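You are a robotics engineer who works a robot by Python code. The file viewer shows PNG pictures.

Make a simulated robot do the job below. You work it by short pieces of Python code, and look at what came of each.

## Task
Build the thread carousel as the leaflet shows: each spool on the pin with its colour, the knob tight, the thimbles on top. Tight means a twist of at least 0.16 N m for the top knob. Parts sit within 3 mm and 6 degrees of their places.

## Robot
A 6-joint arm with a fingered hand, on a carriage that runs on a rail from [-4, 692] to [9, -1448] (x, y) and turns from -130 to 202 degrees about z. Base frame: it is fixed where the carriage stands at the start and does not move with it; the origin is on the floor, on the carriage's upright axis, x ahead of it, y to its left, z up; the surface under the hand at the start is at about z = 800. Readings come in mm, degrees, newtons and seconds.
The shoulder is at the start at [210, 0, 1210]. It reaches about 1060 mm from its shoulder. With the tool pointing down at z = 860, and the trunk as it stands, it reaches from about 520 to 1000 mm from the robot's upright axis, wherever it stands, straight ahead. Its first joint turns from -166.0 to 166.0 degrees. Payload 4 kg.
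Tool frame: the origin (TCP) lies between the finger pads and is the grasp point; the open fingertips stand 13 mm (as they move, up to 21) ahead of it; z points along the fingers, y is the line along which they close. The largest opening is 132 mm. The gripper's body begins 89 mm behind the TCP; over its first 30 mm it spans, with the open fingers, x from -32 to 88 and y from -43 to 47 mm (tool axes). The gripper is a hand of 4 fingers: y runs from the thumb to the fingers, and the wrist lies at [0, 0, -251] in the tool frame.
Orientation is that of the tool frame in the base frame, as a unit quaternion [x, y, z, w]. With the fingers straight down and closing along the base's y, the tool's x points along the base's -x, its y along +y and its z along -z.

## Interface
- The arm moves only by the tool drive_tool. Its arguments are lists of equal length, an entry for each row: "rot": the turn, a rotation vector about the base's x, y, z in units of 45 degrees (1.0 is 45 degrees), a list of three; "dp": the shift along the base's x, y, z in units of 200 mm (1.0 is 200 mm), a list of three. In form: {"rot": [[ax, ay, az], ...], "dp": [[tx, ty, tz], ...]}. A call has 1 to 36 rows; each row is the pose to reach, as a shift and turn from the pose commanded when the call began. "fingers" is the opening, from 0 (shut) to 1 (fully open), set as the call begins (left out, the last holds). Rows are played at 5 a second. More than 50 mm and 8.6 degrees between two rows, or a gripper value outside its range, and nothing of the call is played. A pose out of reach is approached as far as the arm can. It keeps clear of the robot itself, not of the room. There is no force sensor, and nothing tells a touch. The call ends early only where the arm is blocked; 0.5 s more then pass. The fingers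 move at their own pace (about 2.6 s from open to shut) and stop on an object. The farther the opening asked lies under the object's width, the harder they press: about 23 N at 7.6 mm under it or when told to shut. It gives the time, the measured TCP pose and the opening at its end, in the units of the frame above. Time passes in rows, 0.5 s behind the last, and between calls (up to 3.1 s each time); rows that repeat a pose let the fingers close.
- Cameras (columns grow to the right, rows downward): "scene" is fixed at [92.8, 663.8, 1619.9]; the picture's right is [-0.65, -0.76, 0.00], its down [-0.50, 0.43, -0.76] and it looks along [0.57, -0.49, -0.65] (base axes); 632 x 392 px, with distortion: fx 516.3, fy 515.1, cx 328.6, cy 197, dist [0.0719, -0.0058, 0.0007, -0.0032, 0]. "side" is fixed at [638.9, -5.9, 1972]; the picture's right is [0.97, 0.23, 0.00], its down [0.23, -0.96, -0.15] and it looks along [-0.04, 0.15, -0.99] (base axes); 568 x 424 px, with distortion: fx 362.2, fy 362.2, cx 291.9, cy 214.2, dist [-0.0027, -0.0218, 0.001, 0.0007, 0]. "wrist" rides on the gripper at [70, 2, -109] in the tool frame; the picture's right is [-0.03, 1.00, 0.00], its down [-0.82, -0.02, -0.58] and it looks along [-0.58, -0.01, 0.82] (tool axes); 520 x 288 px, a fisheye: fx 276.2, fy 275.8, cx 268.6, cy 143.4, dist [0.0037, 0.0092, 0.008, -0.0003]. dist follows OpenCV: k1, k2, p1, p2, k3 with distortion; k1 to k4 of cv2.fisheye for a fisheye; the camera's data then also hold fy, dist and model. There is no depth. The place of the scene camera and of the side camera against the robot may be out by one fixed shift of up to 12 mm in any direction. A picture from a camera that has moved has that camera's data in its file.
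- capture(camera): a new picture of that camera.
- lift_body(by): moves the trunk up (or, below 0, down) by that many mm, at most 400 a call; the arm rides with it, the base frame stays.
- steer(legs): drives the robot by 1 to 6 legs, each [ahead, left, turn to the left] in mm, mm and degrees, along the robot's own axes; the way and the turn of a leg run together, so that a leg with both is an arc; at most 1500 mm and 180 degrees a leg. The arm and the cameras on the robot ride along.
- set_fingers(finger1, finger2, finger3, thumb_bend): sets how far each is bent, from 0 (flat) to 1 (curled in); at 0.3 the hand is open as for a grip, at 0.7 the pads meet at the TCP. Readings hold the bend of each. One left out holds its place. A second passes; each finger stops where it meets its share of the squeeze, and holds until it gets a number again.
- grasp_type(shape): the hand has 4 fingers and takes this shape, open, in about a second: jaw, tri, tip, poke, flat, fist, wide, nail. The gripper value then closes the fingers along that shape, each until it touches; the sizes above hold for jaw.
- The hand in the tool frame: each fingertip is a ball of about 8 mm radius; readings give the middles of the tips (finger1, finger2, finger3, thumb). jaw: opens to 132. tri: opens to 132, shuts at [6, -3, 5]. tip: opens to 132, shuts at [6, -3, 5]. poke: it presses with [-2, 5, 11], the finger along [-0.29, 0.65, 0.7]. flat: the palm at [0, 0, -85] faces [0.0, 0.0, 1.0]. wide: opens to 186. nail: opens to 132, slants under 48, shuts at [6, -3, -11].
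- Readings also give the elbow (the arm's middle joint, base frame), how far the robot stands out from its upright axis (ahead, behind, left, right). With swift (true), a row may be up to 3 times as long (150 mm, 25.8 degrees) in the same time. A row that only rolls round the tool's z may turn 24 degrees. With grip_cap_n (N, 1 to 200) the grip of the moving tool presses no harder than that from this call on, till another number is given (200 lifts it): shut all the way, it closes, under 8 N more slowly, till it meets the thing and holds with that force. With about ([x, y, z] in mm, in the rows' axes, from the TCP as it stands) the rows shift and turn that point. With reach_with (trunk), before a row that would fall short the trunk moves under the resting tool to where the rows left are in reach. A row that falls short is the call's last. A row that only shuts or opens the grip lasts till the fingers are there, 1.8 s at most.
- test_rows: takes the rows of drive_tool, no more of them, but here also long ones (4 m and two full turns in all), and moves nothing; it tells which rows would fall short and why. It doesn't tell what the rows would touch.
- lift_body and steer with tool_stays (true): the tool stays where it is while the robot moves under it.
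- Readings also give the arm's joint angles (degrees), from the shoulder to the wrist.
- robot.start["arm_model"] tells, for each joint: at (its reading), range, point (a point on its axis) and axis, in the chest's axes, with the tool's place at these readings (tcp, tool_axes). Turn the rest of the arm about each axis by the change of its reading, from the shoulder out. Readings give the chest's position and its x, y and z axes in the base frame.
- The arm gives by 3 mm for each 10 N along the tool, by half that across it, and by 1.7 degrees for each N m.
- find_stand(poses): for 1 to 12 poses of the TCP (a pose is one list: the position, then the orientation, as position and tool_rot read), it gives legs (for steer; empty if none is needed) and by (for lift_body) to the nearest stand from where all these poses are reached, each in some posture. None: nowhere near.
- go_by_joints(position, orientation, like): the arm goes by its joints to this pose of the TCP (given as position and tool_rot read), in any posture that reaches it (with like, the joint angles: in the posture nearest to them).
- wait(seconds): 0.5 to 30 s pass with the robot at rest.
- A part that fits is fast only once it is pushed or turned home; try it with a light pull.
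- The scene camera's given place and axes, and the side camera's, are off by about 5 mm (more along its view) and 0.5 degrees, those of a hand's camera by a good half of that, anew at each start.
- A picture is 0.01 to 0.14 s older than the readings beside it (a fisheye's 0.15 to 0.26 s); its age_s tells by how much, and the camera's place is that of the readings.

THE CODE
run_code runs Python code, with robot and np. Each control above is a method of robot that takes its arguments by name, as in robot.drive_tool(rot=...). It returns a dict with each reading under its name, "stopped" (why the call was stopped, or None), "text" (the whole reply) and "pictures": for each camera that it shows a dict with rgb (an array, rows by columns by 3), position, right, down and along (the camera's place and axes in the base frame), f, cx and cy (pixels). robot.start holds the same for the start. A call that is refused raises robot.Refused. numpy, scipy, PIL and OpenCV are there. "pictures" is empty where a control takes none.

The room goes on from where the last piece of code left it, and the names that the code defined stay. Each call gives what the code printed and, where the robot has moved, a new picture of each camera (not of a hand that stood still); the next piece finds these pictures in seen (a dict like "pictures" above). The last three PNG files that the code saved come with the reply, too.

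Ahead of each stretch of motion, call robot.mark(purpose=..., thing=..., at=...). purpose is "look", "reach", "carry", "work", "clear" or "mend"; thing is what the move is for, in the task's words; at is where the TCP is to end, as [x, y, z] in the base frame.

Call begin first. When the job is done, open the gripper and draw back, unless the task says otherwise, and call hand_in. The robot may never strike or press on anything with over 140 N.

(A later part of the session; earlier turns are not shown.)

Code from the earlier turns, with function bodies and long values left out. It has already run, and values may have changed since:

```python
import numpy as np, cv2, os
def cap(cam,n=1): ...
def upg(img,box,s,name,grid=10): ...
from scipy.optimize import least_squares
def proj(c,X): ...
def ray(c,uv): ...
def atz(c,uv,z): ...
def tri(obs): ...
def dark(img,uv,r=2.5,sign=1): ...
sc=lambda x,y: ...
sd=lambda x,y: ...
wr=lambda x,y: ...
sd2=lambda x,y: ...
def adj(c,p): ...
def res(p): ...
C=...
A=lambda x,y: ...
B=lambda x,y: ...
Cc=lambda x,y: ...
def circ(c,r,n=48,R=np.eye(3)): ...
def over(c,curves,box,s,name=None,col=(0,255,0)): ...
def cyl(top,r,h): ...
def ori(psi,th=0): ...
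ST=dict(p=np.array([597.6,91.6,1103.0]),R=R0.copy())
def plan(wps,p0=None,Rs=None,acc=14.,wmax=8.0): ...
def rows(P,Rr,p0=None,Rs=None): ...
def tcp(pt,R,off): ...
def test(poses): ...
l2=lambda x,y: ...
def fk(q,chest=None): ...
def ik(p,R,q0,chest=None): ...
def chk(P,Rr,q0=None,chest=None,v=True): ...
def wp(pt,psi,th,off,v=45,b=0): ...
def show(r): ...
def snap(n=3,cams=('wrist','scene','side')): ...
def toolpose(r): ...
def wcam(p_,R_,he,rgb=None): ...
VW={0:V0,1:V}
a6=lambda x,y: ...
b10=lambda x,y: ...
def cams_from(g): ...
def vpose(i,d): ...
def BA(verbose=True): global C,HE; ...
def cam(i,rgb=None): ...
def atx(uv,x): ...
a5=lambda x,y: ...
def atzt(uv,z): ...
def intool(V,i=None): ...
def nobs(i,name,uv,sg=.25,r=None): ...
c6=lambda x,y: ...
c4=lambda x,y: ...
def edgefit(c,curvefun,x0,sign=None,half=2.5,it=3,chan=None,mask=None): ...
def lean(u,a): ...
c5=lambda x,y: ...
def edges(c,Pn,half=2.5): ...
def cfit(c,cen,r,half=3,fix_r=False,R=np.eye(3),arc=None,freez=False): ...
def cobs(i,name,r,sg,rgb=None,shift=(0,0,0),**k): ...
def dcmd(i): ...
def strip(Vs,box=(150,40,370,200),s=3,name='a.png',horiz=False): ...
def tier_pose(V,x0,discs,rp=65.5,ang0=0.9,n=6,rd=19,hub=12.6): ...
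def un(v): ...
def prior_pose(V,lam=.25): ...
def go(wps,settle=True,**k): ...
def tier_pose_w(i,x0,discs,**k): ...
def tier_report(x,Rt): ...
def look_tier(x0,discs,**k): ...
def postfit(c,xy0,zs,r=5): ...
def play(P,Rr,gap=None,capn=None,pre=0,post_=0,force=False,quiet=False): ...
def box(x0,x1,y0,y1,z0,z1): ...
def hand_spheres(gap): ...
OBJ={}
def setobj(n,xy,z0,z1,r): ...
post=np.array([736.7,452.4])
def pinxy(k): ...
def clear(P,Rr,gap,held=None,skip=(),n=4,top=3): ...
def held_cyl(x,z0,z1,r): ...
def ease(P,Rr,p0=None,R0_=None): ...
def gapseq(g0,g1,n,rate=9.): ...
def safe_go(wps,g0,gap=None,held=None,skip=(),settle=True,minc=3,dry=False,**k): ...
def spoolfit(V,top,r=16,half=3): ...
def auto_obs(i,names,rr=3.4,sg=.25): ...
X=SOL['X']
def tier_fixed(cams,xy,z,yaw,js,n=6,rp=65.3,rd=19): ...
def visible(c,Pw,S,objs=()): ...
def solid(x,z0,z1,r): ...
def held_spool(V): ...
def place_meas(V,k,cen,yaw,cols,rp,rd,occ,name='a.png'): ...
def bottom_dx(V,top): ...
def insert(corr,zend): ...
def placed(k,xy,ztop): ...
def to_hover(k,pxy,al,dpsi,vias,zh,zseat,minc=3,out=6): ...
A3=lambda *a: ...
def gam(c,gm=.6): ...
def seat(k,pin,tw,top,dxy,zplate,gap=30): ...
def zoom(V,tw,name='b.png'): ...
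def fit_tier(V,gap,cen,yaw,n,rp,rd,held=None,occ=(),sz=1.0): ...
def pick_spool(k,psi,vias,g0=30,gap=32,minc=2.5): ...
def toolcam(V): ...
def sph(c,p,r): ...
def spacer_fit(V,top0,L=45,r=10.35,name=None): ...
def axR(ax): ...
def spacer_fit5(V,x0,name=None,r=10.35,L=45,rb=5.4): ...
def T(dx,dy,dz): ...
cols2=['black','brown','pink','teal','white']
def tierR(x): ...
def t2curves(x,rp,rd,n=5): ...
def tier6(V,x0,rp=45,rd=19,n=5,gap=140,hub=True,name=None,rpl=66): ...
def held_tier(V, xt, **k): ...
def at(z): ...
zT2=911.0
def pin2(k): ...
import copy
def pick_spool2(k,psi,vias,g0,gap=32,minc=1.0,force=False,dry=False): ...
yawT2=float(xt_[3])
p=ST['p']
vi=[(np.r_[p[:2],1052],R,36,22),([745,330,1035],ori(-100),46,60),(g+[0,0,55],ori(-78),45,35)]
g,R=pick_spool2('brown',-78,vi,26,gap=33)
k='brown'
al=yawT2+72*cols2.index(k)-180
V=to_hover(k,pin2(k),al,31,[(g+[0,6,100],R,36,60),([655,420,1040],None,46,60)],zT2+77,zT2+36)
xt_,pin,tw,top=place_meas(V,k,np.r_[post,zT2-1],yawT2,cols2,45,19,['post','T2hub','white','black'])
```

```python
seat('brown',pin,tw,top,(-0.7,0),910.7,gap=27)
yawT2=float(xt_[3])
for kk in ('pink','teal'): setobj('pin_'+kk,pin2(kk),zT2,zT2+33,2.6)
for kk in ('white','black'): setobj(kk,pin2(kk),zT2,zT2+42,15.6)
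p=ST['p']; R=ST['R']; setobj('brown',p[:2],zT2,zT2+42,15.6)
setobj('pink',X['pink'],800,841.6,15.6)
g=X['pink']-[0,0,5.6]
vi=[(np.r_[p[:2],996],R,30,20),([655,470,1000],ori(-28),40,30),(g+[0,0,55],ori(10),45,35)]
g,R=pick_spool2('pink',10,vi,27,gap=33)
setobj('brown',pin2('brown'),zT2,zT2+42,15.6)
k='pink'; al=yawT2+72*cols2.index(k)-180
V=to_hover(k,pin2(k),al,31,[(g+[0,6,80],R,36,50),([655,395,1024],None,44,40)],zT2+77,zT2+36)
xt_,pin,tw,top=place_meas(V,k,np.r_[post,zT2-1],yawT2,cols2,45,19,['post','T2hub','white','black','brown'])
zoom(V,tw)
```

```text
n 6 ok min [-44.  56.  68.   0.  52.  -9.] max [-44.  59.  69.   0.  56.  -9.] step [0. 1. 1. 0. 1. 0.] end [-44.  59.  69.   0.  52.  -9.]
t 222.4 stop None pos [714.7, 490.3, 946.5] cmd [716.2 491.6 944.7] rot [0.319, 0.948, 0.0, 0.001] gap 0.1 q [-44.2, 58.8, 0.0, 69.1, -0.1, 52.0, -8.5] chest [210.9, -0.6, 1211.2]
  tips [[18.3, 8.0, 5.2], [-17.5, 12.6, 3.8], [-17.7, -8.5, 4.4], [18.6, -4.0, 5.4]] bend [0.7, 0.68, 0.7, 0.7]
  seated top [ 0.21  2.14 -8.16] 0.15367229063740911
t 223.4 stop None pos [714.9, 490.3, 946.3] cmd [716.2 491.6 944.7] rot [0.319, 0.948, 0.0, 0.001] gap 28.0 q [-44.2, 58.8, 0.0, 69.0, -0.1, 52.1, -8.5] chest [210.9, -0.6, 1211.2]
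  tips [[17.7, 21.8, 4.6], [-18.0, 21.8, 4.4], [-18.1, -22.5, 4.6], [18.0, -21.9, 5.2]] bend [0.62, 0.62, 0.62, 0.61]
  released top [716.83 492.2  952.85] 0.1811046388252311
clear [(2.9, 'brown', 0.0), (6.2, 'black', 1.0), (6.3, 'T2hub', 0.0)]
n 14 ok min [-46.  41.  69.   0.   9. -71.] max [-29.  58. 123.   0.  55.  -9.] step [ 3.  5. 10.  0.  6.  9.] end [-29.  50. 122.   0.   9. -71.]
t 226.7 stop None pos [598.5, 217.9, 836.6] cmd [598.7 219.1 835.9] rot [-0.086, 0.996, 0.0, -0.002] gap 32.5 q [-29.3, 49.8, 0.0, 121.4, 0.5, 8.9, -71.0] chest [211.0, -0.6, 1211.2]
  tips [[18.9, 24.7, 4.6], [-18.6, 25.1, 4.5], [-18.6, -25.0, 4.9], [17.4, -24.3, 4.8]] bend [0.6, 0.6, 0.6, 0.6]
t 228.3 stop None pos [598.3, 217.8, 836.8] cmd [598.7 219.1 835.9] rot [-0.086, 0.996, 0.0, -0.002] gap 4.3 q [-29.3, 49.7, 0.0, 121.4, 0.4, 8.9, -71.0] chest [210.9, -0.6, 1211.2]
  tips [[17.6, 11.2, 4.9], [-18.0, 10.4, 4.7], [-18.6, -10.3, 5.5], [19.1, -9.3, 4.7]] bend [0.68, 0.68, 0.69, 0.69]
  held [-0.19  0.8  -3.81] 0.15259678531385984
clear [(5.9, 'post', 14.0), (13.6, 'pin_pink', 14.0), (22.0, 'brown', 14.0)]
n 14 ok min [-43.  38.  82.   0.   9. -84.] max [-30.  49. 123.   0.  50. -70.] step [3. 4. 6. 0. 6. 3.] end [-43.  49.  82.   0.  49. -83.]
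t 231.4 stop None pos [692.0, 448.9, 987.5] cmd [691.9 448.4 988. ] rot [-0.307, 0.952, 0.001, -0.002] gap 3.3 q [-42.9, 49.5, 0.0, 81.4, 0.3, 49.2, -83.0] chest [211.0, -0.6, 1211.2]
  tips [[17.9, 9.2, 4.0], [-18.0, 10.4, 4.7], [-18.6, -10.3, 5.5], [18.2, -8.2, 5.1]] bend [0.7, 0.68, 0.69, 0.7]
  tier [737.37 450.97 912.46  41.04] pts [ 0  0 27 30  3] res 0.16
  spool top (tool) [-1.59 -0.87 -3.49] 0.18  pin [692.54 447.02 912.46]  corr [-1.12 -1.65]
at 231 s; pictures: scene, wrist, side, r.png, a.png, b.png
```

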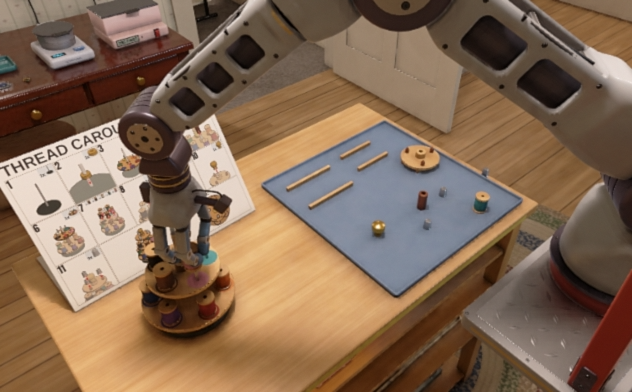

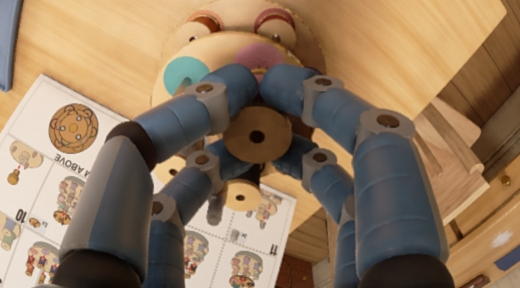

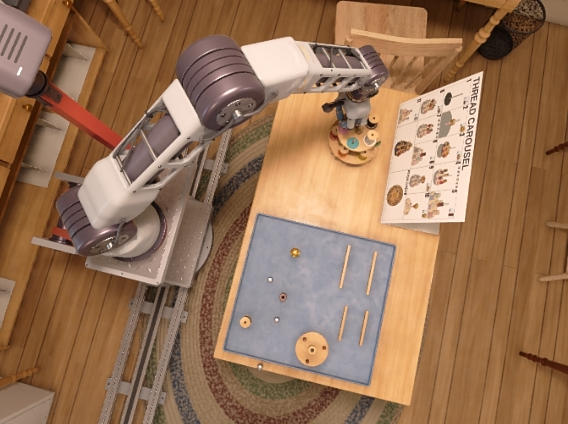

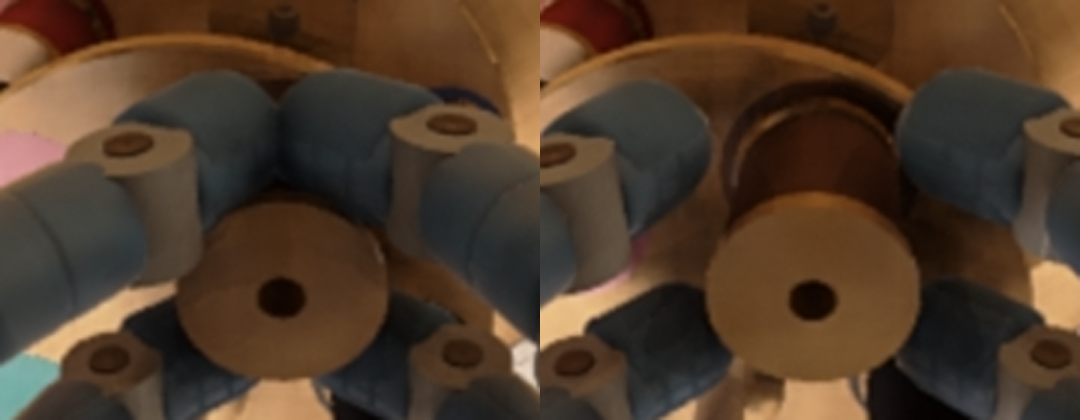

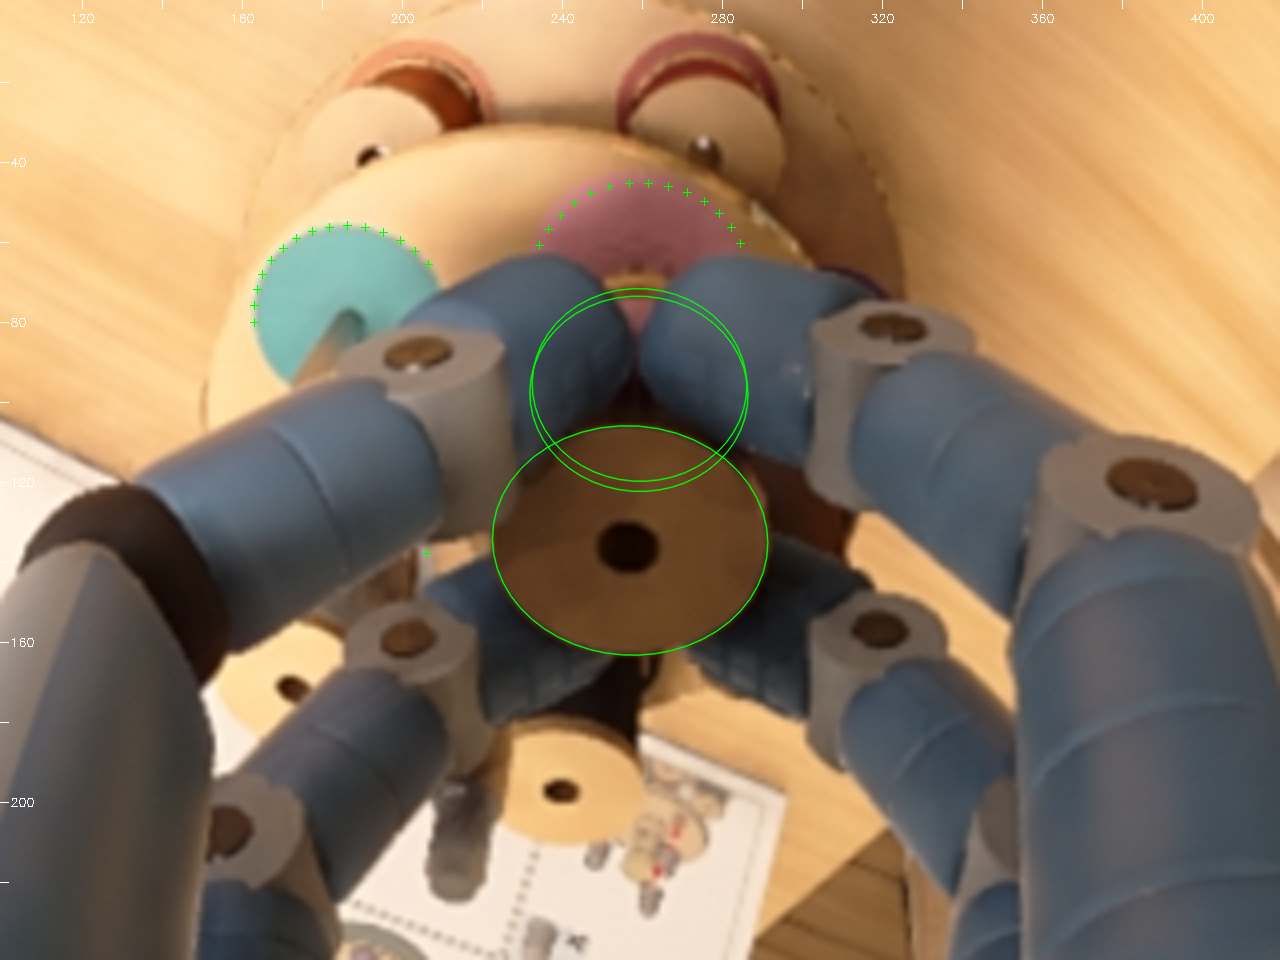

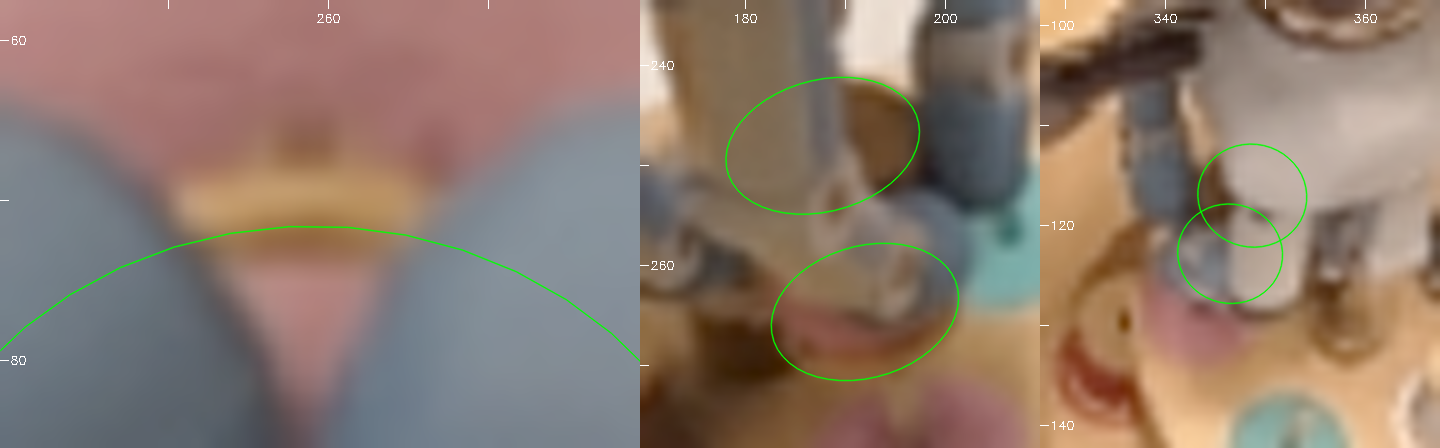

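```python
seat('pink',pin,tw,top,(1.7,-0.2),911,gap=26)
yawT2=float(xt_[3])
setobj('pin_teal',pin2('teal'),zT2,zT2+33,2.6)
for kk in ('white','black','brown'): setobj(kk,pin2(kk),zT2,zT2+42,15.6)
p=ST['p']; R=ST['R']; setobj('pink',p[:2],zT2,zT2+42,15.6)
setobj('teal',X['teal'],805,847.2,15.6)
g=X['teal']-[0,0,5.6]
vi=[(np.r_[p[:2],998],R,30,20),([640,370,1000],ori(32),44,40),([590,60,950],ori(15),46,90),(g+[0,0,55],ori(0),45,35)]
g,R=pick_spool2('teal',0,vi,26,gap=33)
setobj('pink',pin2('pink'),zT2,zT2+42,15.6)
k='teal'; al=yawT2+72*cols2.index(k)-180
V=to_hover(k,pin2(k),al,-34,[(g+[8,10,90],R,36,55),([700,300,1022],None,46,70)],zT2+77,zT2+44)
xt_,pin,tw,top=place_meas(V,k,np.r_[post,zT2],yawT2,cols2,45,19,['post','T2hub','white','black','brown','pink'])
zoom(V,tw)
```

```text
n 6 ok min [-43.  50.  82.   0.  46. -83.] max [-43.  53.  82.   0.  49. -83.] step [0. 1. 0. 0. 1. 0.] end [-43.  53.  82.   0.  46. -83.]
t 233.1 stop None pos [692.8, 447.0, 949.2] cmd [692.  447.9 949.7] rot [-0.31, 0.951, 0.001, -0.002] gap 3.3 q [-42.7, 52.6, 0.0, 81.8, 0.3, 45.7, -83.7] chest [210.9, -0.6, 1211.2]
  tips [[17.9, 9.2, 4.0], [-18.0, 10.4, 4.7], [-18.6, -10.3, 5.5], [18.2, -8.2, 5.1]] bend [0.7, 0.68, 0.69, 0.7]
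  seated top [-1.59 -0.89 -3.49] 0.1802983839412372
t 234.2 stop None pos [692.6, 446.8, 949.5] cmd [692.  447.9 949.7] rot [-0.31, 0.951, 0.001, -0.002] gap 28.4 q [-42.7, 52.6, 0.0, 81.9, 0.3, 45.6, -83.7] chest [210.9, -0.6, 1211.2]
  tips [[17.7, 20.7, 5.9], [-17.9, 20.5, 4.8], [-17.3, -20.5, 4.8], [18.6, -21.1, 4.8]] bend [0.62, 0.62, 0.62, 0.61]
  released top [692.43 446.66 952.6 ] 0.14196376940434668
clear [(2.6, 'pink', 0.8), (5.8, 'brown', 0.8), (6.3, 'post', 0.0)]
n 21 ok min [ -43.   31.   82.    0.    0. -121.] max [ 30.  52. 138.   1.  48. -82.] step [7. 4. 9. 0. 5. 4.] end [  30.   47.  133.    1.    0. -121.]
t 238.8 stop None pos [537.0, -191.0, 841.0] cmd [ 537.7 -191.7  841.6] rot [-0.001, 1.0, 0.0, 0.001] gap 33.6 q [30.5, 47.2, 0.0, 132.6, -2.3, 0.2, -118.1] chest [211.0, -0.6, 1211.2]
  tips [[17.8, 24.4, 4.7], [-17.9, 23.7, 4.9], [-17.9, -23.6, 4.8], [18.2, -24.7, 5.0]] bend [0.6, 0.6, 0.6, 0.6]
t 240.7 stop None pos [537.0, -190.9, 841.4] cmd [ 537.7 -191.7  841.6] rot [-0.001, 1.0, 0.0, 0.001] gap 0.2 q [30.5, 47.2, 0.0, 132.7, -2.3, 0.2, -118.2] chest [210.9, -0.6, 1211.2]
  tips [[18.3, 6.3, 6.4], [-18.1, 7.3, 4.5], [-17.6, -11.9, 4.9], [19.2, -8.0, 5.6]] bend [0.71, 0.7, 0.68, 0.7]
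  held [-0.85 -1.35 -4.49] 0.13263685135953285
clear [(4.2, 'post', 22.0), (13.6, 'pin_teal', 22.0), (21.8, 'pink', 22.0)]
n 22 ok min [ -38.   29.   82.    0.    1. -120.] max [ 30.  49. 136.   0.  50. -95.] step [7. 5. 6. 2. 4. 3.] end [-38.  49.  82.   0.  49. -95.]
t 245.5 stop None pos [728.0, 408.4, 987.5] cmd [726.6 408.5 988. ] rot [-0.367, 0.93, -0.001, 0.001] gap 0.2 q [-38.4, 49.5, 0.0, 81.4, -0.1, 49.1, -94.5] chest [211.0, -0.6, 1211.2]
  tips [[18.0, 4.0, 4.8], [-17.8, 5.4, 5.3], [-17.6, -11.9, 4.9], [20.1, -4.5, 5.3]] bend [0.72, 0.71, 0.68, 0.7]
  tier [738.91 450.27 910.92  39.69] pts [ 0  0 20 27  4] res 0.16
  spool top (tool) [-2.2  -0.07 -3.78] 0.46  pin [727.79 406.67 910.92]  corr [-0.47 -3.33]
at 245 s; pictures: scene, wrist, side, r.png, a.png, b.png
```

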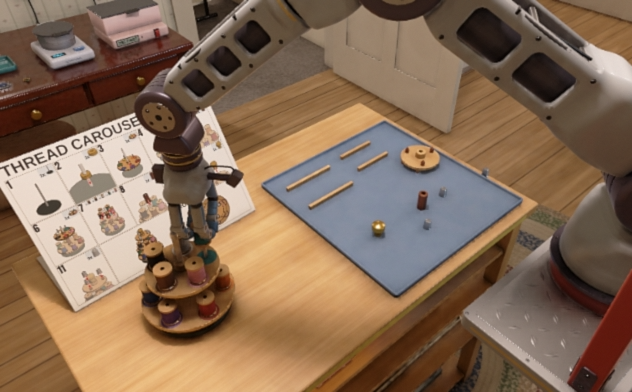

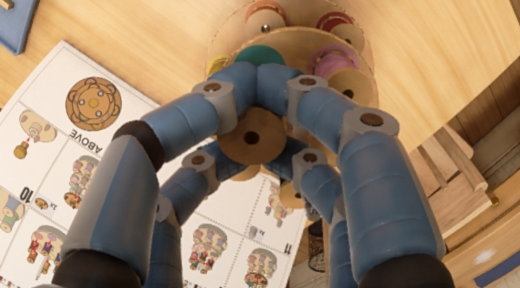

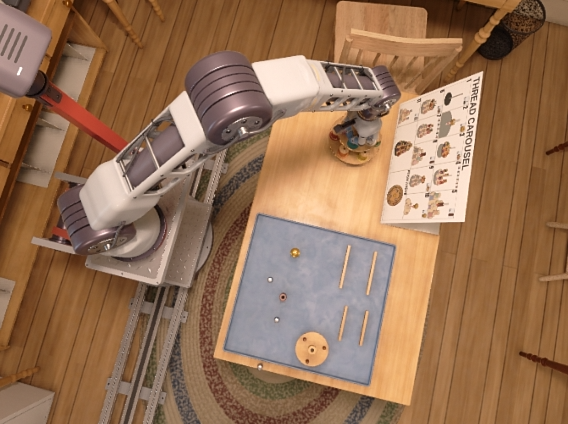

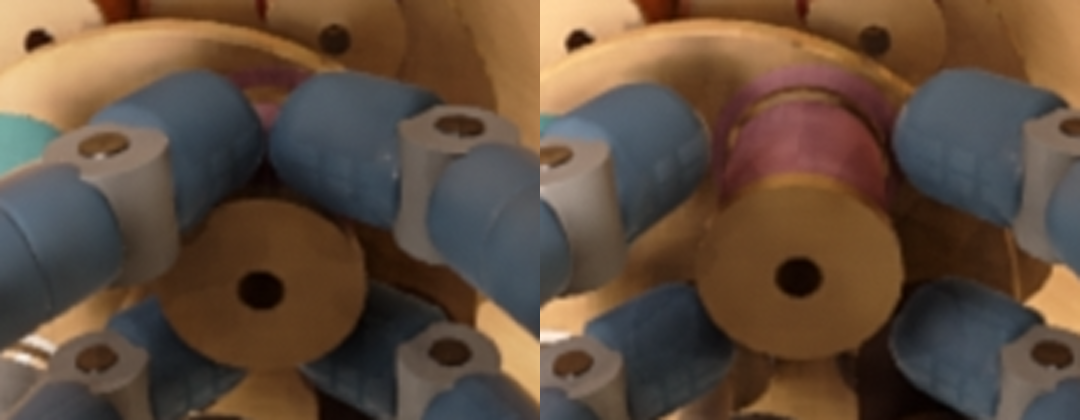

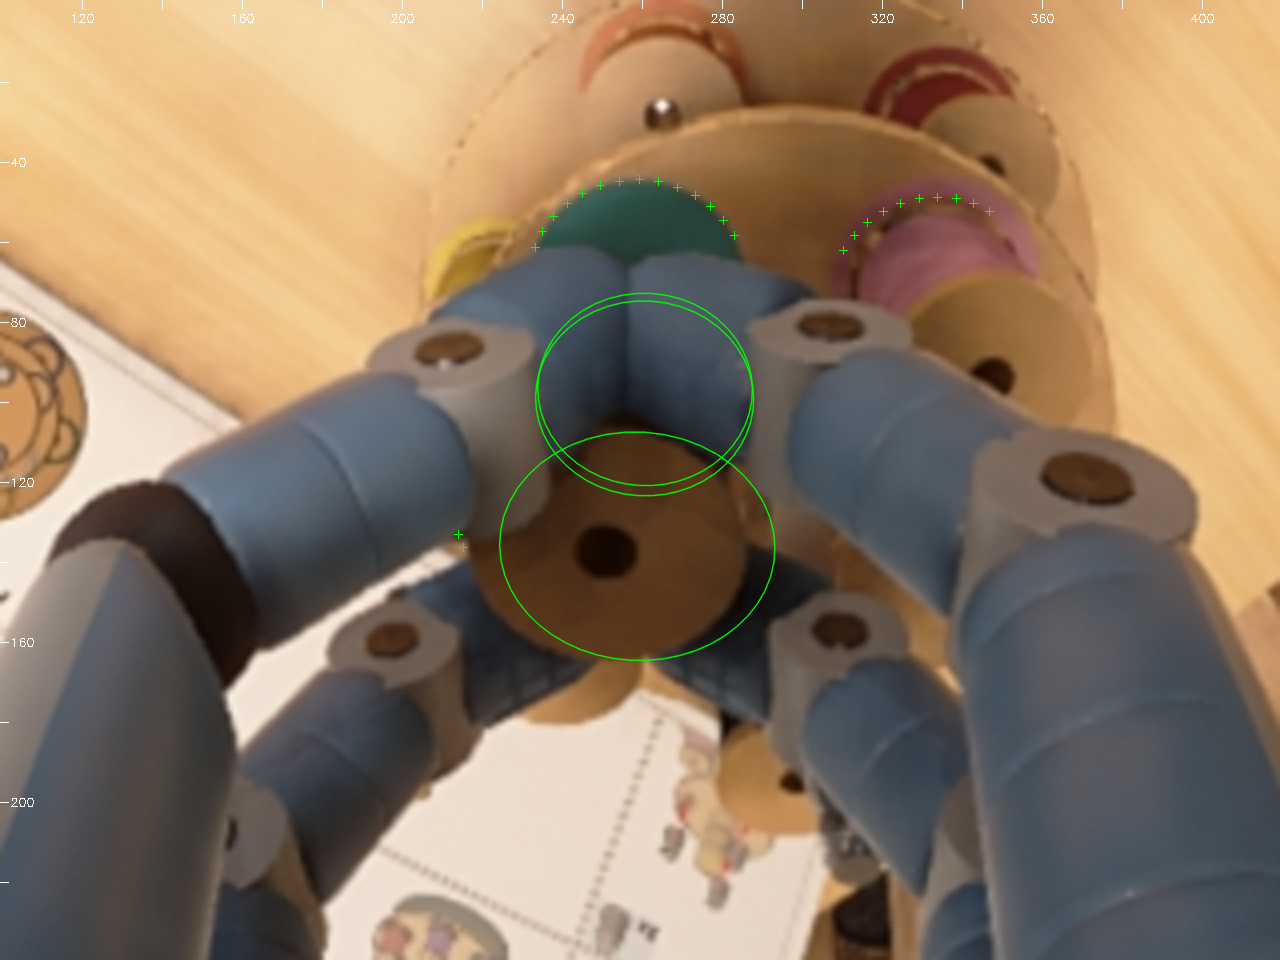

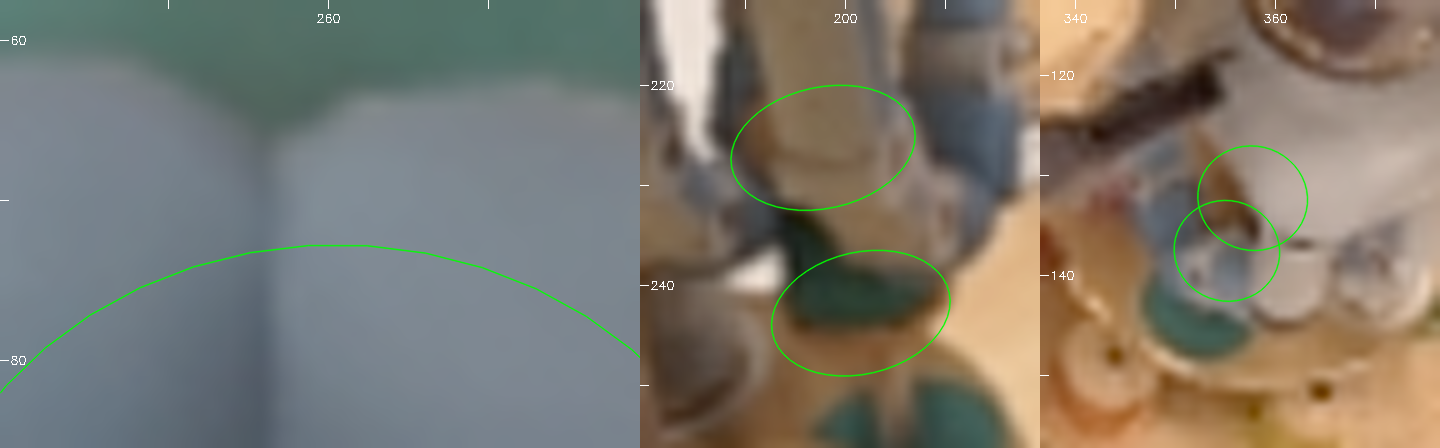

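```python
V=snap(5); c=toolcam(V); pt,Rt=V['cmd']; cw=wcam(pt,Rt,HE,V['wrist']['rgb'])
def spool_fit5(c,x0,arc=None):
    def curves(x):
        Ra=axR(np.r_[np.tan(np.radians(x[3:5])),1]); return [circ(x[:3],15.55,120,Ra),circ(x[:3],x[5],48,Ra)]
    x=np.array(x0,float)
    for h in(3,2,1.6,1.6):
        cu=curves(x); E=[edges(c,u,h) for u in cu]
        if arc is not None: E[0]=(E[0][0],E[0][1],E[0][2]&arc(proj(c,cu[0])))
        s=least_squares(lambda y:np.concatenate([((proj(c,u)-tg)*N).sum(1)[ok] for u,(tg,N,ok) in zip(curves(y),E)]),x,loss='cauchy',f_scale=.25); x=s.x
    print('  spool',x,np.median(np.abs(s.fun)).round(2)); return x,curves(x)
p0=atz(c,[251,137.5],-5)
xs,cu=spool_fit5(c,[*p0,0,0,3.4],arc=lambda uv:uv[:,1]>128)
over(gam(c,.5),cu,(200,90,310,180),9,'a.png')
# compare with earlier held spools
for i in sorted(VW)[-5:-1]:
    cc=toolcam(VW[i]); t=held_spool(VW[i])[0]; spool_fit5(cc,[*t,0,0,3.4],arc=lambda uv:uv[:,1]>128)
for z in (909.5,911,912.5):
    a=cfit(cw,np.r_[pin2('teal'),z],19,half=3,fix_r=True,arc=lambda uv:uv[:,1]<58); print(a)
cs=dict(C['scene'],rgb=cap('scene',6)['rgb'])
tw=pt+Rt@xs[:3]
a=cfit(cs,np.r_[pin2('teal'),911],19,half=2,fix_r=True,arc=lambda uv:uv[:,0]>203); print('scene disc',a)
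u=proj(cs,tw-[0,0,45])[0].round().astype(int)
over(gam(cs,.7),[circ(tw-[0,0,41],15.55),circ(tw-[0,0,38.5],15.55),circ(tw,15.55),circ(a[0],19),np.array([a[0],a[0]+[0,0,33]])],(u[0]-25,u[1]-30,u[0]+25,u[1]+28),16,'b.png')
```

```text
spool [-0.82 -3.39 -5.39 -0.36  0.41  3.49] 0.07
  spool [ 0.7   0.66 -6.81 -0.57 -0.3   3.49] 0.08
  spool [-0.01  0.72 -7.    1.03 -0.43  3.47] 0.09
  spool [-0.28  2.23 -7.28 -1.32 -1.33  3.52] 0.1
  spool [-0.79 -0.95 -4.61  1.38  0.65  3.47] 0.07
(array([728.12, 406.8 , 909.5 ]), 19, np.float64(0.07031958684875222), np.float64(0.3402061855670103))
(array([727.82, 406.57, 911.  ]), 19, np.float64(0.07294396684075169), np.float64(0.3402061855670103))
(array([727.52, 406.33, 912.5 ]), 19, np.float64(0.07413273183668626), np.float64(0.3402061855670103))
scene disc (array([729.6 , 406.51, 911.  ]), 19, np.float64(0.1914442395772937), np.float64(0.5876288659793815))
at 245 s; pictures: a.png, b.png
```

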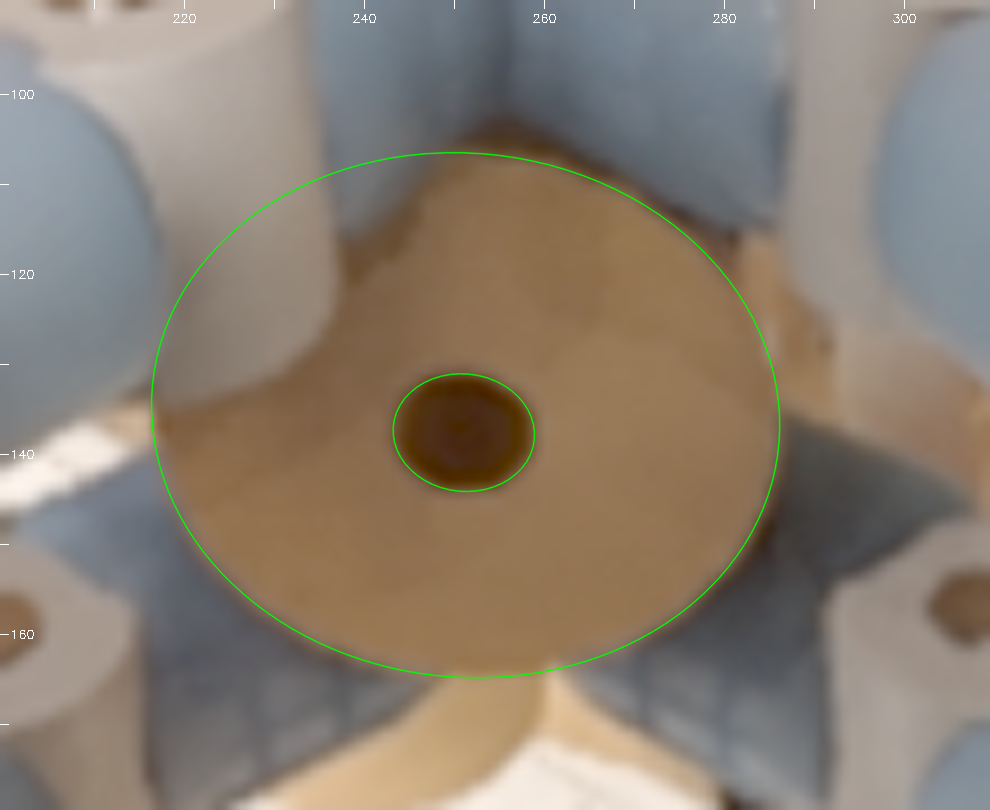

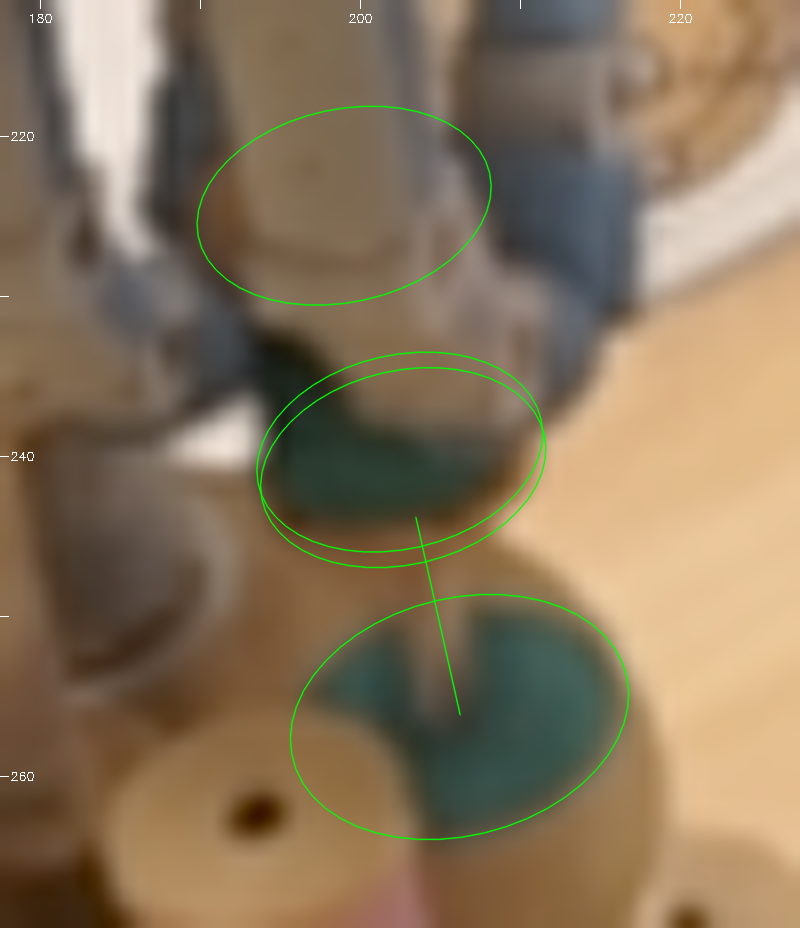

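```python
pin=np.array([727.8,406.6,911]); top=xs[:3]; tw=pt+Rt@top
corr=(pin-tw)[:2]-(Rt@[-.26,.3,0])[:2]; print(corr)
zend=911+42.2+top[2]+9
sh=pin[:2]-pin2('teal'); OB0=copy.deepcopy(OBJ)
for kk in ('white','black','brown','pink','post','T2hub'): o=OBJ[kk]; OBJ[kk]=(o[0]+sh,*o[1:])
pe=np.r_[pt[:2]+corr,zend]; pc=np.r_[pin[:2],zend]
print(clear([pe+[0,0,30],pe],[Rt]*2,2,skip=('teal','pin_teal')),clear([pe],[Rt],14,skip=('teal','pin_teal')),clear([pc,pc+[0,0,30]],[Rt]*2,25,skip=('teal','pin_teal')))
OBJ.clear(); OBJ.update(OB0)
insert(corr,zend)
V=snap(3,('wrist',)); x2,cu=spool_fit5(toolcam(V),xs,arc=lambda uv:uv[:,1]>128)
if abs(x2[2]-xs[2])<2.5:
    robot.mark(purpose='clear',thing='teal spool',at=[728,407,1010])
    play([pe,(pe+pc)/2,pc,pc],[Rt]*4,gap=26,capn=200,quiet=True)
    V2=snap(3); a=cfit(toolcam(V2),[0,0,top[2]+9],15.55,half=4,freez=True); print('released',ST['p']+ST['R']@a[0],a[2])
    strip([V,V2],box=(150,20,390,210),s=3,horiz=True,name='r.png')
```

```text
[-1.7  -0.43]
[(5.2, 'pink', 1.0), (5.7, 'post', 1.0), (8.5, 'white', 1.0)] [(4.2, 'pink', 0.0), (6.0, 'post', 0.0), (7.9, 'white', 0.0)] [(4.8, 'post', 0.0), (5.0, 'pink', 0.0), (6.7, 'white', 0.0)]
n 5 ok min [-38.  50.  82.   0.  46. -95.] max [-38.  52.  82.   0.  48. -95.] step [0. 1. 0. 0. 1. 0.] end [-38.  52.  82.   0.  46. -95.]
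t 246.9 stop None pos [725.2, 409.3, 956.8] cmd [724.9 408.1 956.8] rot [-0.367, 0.93, -0.001, 0.001] gap 0.2 q [-38.4, 51.9, 0.0, 82.0, -0.1, 46.1, -94.4] chest [210.9, -0.6, 1211.2]
  tips [[18.0, 4.0, 4.8], [-17.8, 5.4, 5.3], [-17.6, -11.9, 4.9], [20.1, -4.5, 5.3]] bend [0.72, 0.71, 0.68, 0.7]
  spool [-0.74 -3.37 -5.5  -0.27  0.17  3.49] 0.1
t 248.5 stop None pos [727.8, 406.5, 956.8] cmd [727.8 406.6 956.8] rot [-0.367, 0.93, -0.001, 0.001] gap 26.6 q [-38.2, 52.0, 0.0, 81.8, -0.1, 46.1, -94.7] chest [210.9, -0.6, 1211.2]
  tips [[17.9, 21.3, 5.0], [-18.1, 21.4, 4.3], [-18.1, -21.3, 5.2], [19.4, -20.4, 5.1]] bend [0.62, 0.62, 0.62, 0.62]
released [728.26 406.77 953.28] 0.22847215193542222
at 249 s; pictures: scene, wrist, side, r.png
```

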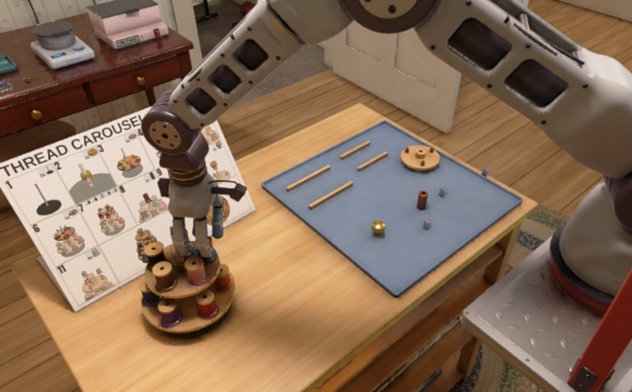

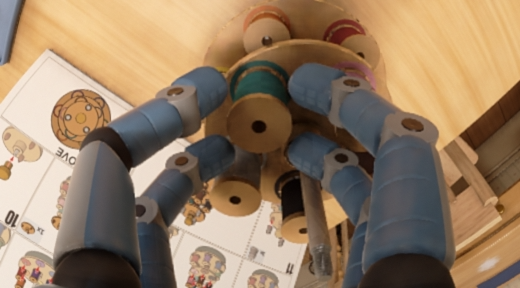

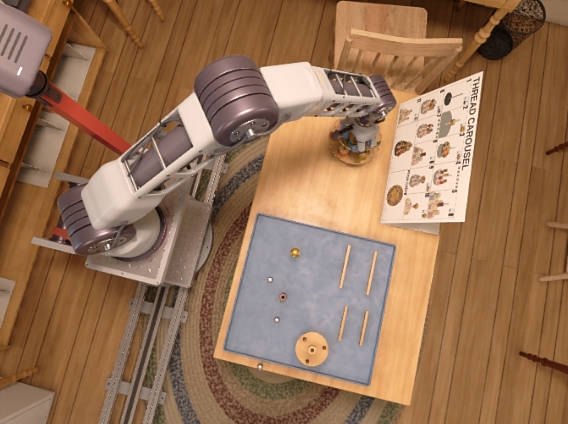

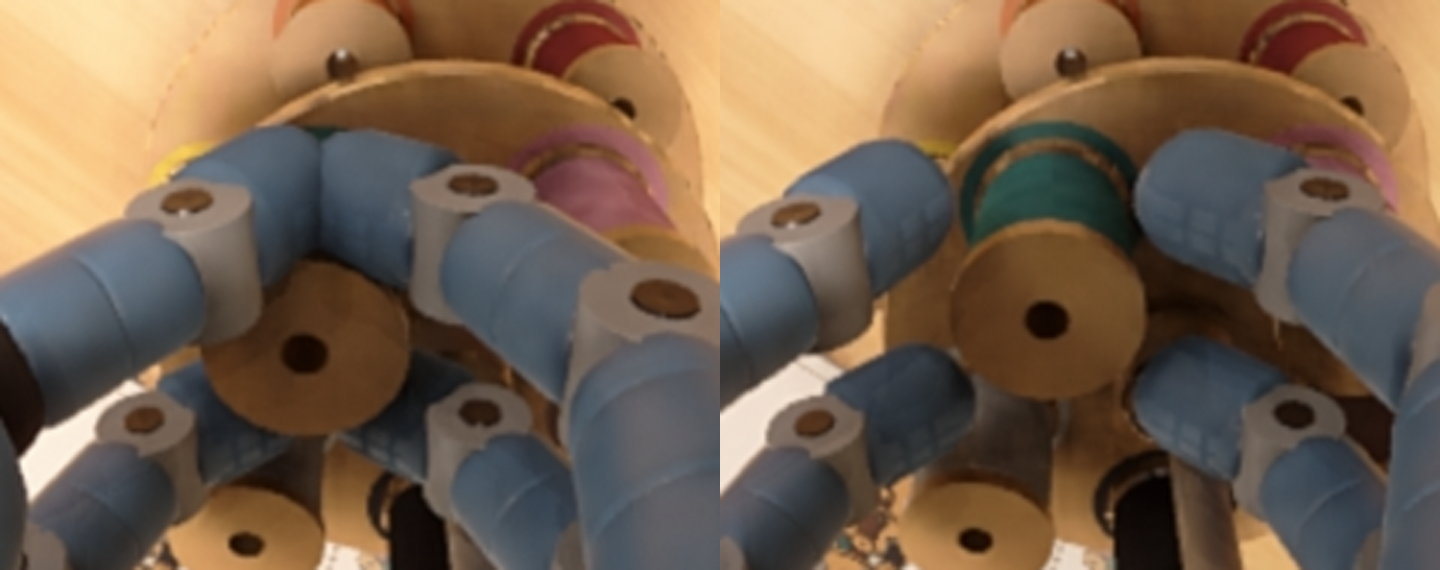

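```python
p=ST['p']; R=ST['R']
placed('teal',p[:2],953); setobj('spB',X['spB'],806,851.5,10.4)
Rg=ori(45); g=tcp(X['spB'],Rg,[17.8,0,-13.5]); print(g)
robot.mark(purpose='reach',thing='second spacer',at=g.round().tolist())
wps=[(np.r_[p[:2],992],R,30,18),([705,320,990],R,46,40),(g+[0,0,60],Rg,46,40),(g,Rg,20,0)]
safe_go(wps,26.5,gap=46,minc=1.5,dry=True)
P,Rr=plan(wps); print(clear(np.vstack([p,P]),[R]+list(Rr),gapseq(26.5,46,len(P)+1),top=6))
```

```text
[642.49 -80.12 838.  ]
clear [(2.7, 'teal', 0.0), (5.4, 'post', 1.0), (5.8, 'pink', 0.0)]
n 18 ok min [ -38.   37.   82.    0.    8. -146.] max [ 11.  51. 125.   0.  48. -95.] step [6. 3. 7. 0. 4. 6.] end [  11.   49.  123.    0.    8. -146.]
[(2.7, 'teal', 0.0), (5.4, 'post', 1.0), (5.8, 'pink', 0.0), (7.5, 'white', 0.0), (11.0, 'spB', 15.5), (14.5, 'th1', 17.0)]
at 249 s; pictures: none, as the robot has not moved
```

```python
safe_go(wps,26.5,gap=46,minc=1.5)
V=snap(3); c=toolcam(V)
b=cfit(c,[18,0,-13.5],5.4,half=6,freez=True); print(b)
over(gam(c),[circ(b[0],5.4),circ(b[0],10.2),circ(b[0]+[0,0,45],10.2)],(150,30,370,190),5,'a.png')
u=proj(V['scene'],np.r_[post,900])[0].round().astype(int); upg(gam(V['scene'],.8)['rgb'],(u[0]-60,u[1]-65,u[0]+60,u[1]+65),7,'b.png')
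```

```text
clear [(2.7, 'teal', 0.0), (5.4, 'post', 1.0), (5.8, 'pink', 0.0)]
n 18 ok min [ -38.   37.   82.    0.    8. -146.] max [ 11.  51. 125.   0.  48. -95.] step [6. 3. 7. 0. 4. 6.] end [  11.   49.  123.    0.    8. -146.]
t 252.4 stop None pos [642.2, -80.3, 838.4] cmd [642.5 -80.1 838. ] rot [-0.381, 0.925, 0.0, 0.0] gap 45.8 q [10.6, 49.3, 0.0, 122.8, 0.3, 7.8, -145.7] chest [210.9, -0.6, 1211.3]
  tips [[17.9, 30.8, 5.3], [-17.8, 30.6, 5.5], [-18.1, -30.8, 5.6], [19.2, -31.3, 4.1]] bend [0.56, 0.56, 0.56, 0.56]
(array([ 18.15,  -0.66, -13.8 ]), 5.4, np.float64(0.07479093743429932), np.float64(1.0))
at 252 s; pictures: scene, wrist, side, a.png, b.png
```

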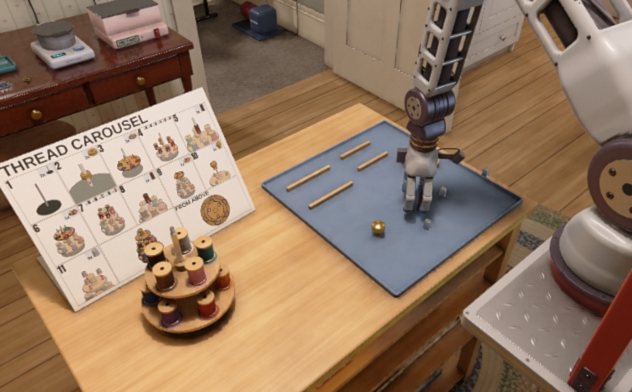

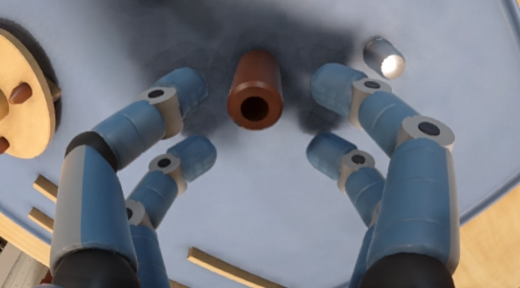

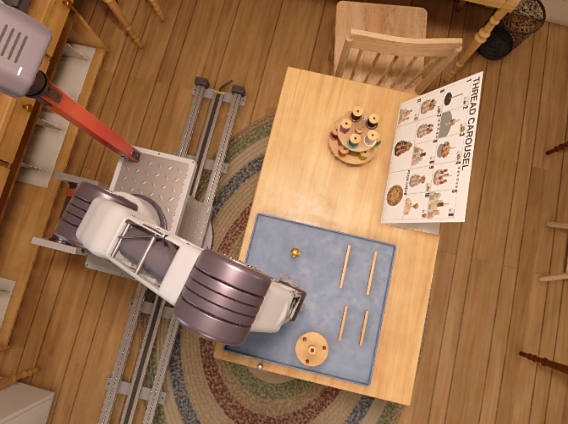

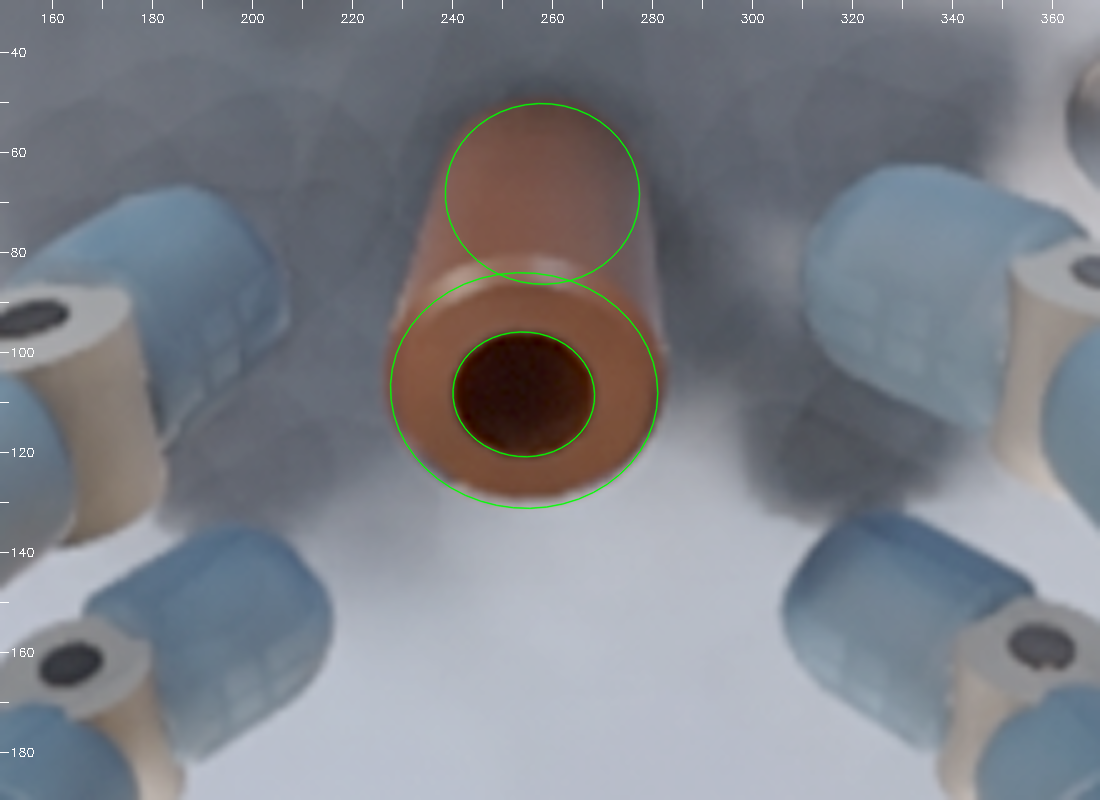

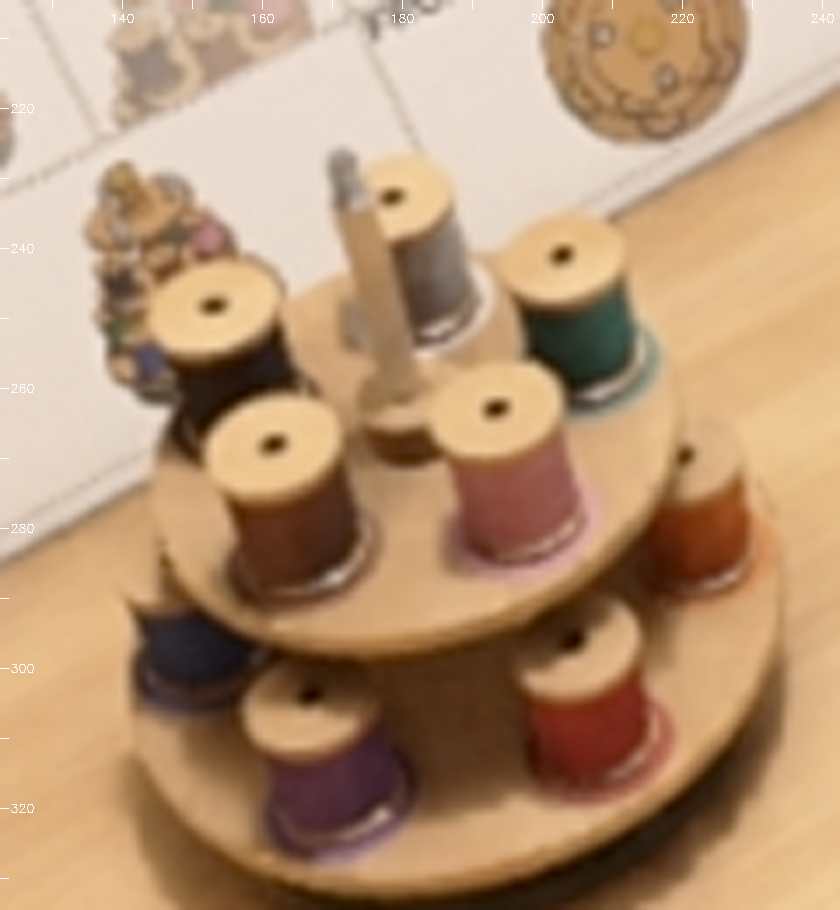

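```python
R=ST['R']; g=ST['p']+R@[0,-.4,0]
play([g]*11,[R]*11,gap=0,capn=12,quiet=True)
V=snap(3,('wrist',)); xs0,bot,Ra=spacer_fit5(V,[18,-.3,-14,0,0])
robot.mark(purpose='carry',thing='second spacer',at=[745,468,971])
go([(g+[0,0,6],R,5,0),(g+[0,0,20],R,12,0)],settle=False)
V=snap(3,('wrist',)); xs1,bot,Ra=spacer_fit5(V,xs0[:5],'a.png')
if abs(xs1[2]-xs0[2])<2.5:
    Rp=ori(60); hov=tcp(np.r_[post,1023],Rp,bot-[1,0,0]); print(hov)
    safe_go([(ST['p']+[2,20,70],ori(47),28,45),(hov+[-25,-75,14],Rp,42,55),(hov+[0,0,10],Rp,20,8),(hov,Rp,10,0)],15,held=held_cyl(18,-14,38,10.4),skip=('spB',),minc=3)
    V=snap(4); VW[max(VW)+1]=V
    for z0 in (xs1[2],xs1[2]+4): xs,bot,Ra=spacer_fit5(V,np.r_[xs1[:2],z0,xs1[3:5]],'a.png')
    pt,Rt=V['cmd']; cw=wcam(pt,Rt,HE,V['wrist']['rgb'])
    cv=[circ(np.r_[post,z],r) for z,r in((1011,3.2),(997,5),(950,5))]+[circ(pt+Rt@bot,10.3,48,Rt@Ra),circ(pt+Rt@xs[:3],10.3,48,Rt@Ra)]
    u=proj(V['scene'],np.r_[post,1015])[0].round().astype(int)
    over(gam(V['scene'],.8),cv,(u[0]-22,u[1]-28,u[0]+22,u[1]+28),16,'b.png')
    print('bottom world',pt+Rt@bot); print(postfit(V['scene'],post,[970,985]))
    over(gam(cw),cv+[circ(np.r_[post,927],12.6)]+[circ(np.r_[pin2(k),953],3.4) for k in cols2],(170,0,350,140),6,'c.png')
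```

```text
t 255.8 stop None pos [642.6, -81.3, 838.9] cmd [642.8 -80.4 838. ] rot [-0.381, 0.925, 0.0, 0.0] gap 10.4 q [10.6, 49.3, 0.0, 122.8, 0.3, 7.9, -145.7] chest [210.9, -0.6, 1211.2]
  tips [[18.0, 15.8, 5.7], [-17.6, 4.9, 4.9], [-17.9, -4.9, 5.4], [19.3, -14.9, 5.0]] bend [0.65, 0.71, 0.71, 0.65]
  spacer top [ 17.85   1.07 -15.28] tilt [ 1.9 -0.6] bot [19.37  0.61 29.7 ] pinch [18.53  0.86  4.99] res 0.08
n 3 ok min [  11.   47.  123.    0.    8. -146.] max [  11.   49.  123.    0.   10. -146.] step [0. 1. 0. 0. 1. 0.] end [  11.   47.  123.    0.   10. -146.]
t 256.9 stop None pos [642.5, -79.8, 857.6] cmd [642.8 -80.4 858. ] rot [-0.381, 0.925, 0.0, 0.0] gap 10.4 q [10.5, 46.6, 0.0, 123.6, 0.2, 9.8, -145.5] chest [210.9, -0.5, 1211.2]
  tips [[18.0, 15.8, 5.7], [-17.6, 4.9, 4.9], [-17.9, -4.9, 5.4], [19.3, -14.9, 5.0]] bend [0.65, 0.71, 0.71, 0.65]
  spacer top [ 17.82   1.07 -15.22] tilt [ 1.9 -1. ] bot [19.29  0.29 29.74] pinch [18.48  0.72  4.99] res 0.07
[ 746.1   468.09 1052.74]
clear [(4.5, 'post', 22.0), (35.3, 'th1', 0.0), (49.5, 'th2', 0.0)]
n 22 ok min [ -41.   33.   65.    0.   11. -145.] max [  10.   52.  125.    0.   63. -109.] step [5. 3. 6. 0. 4. 4.] end [ -41.   52.   65.    0.   63. -109.]
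t 261.7 stop None pos [744.7, 466.7, 1052.7] cmd [ 746.1  468.1 1052.7] rot [-0.498, 0.867, -0.001, 0.0] gap 10.4 q [-41.1, 51.9, 0.0, 65.4, -0.2, 62.9, -108.5] chest [211.0, -0.6, 1211.2]
  tips [[18.0, 15.8, 5.7], [-17.6, 4.9, 4.9], [-17.9, -4.9, 5.4], [19.3, -14.9, 5.0]] bend [0.65, 0.71, 0.71, 0.65]
  spacer top [ 17.65   0.85 -15.19] tilt [ 2.  -0.1] bot [19.23  0.77 29.78] pinch [18.36  0.81  4.99] res 0.1
  spacer top [ 17.64   0.85 -15.17] tilt [ 2. -0.] bot [19.19  0.84 29.8 ] pinch [18.33  0.84  4.99] res 0.1
bottom world [ 735.78  451.89 1022.94]
[(970, array([736.48, 451.73]), np.float64(4.87)), (985, array([736.58, 452.03]), np.float64(4.72))]
at 262 s; pictures: scene, wrist, side, a.png, b.png, c.png
```

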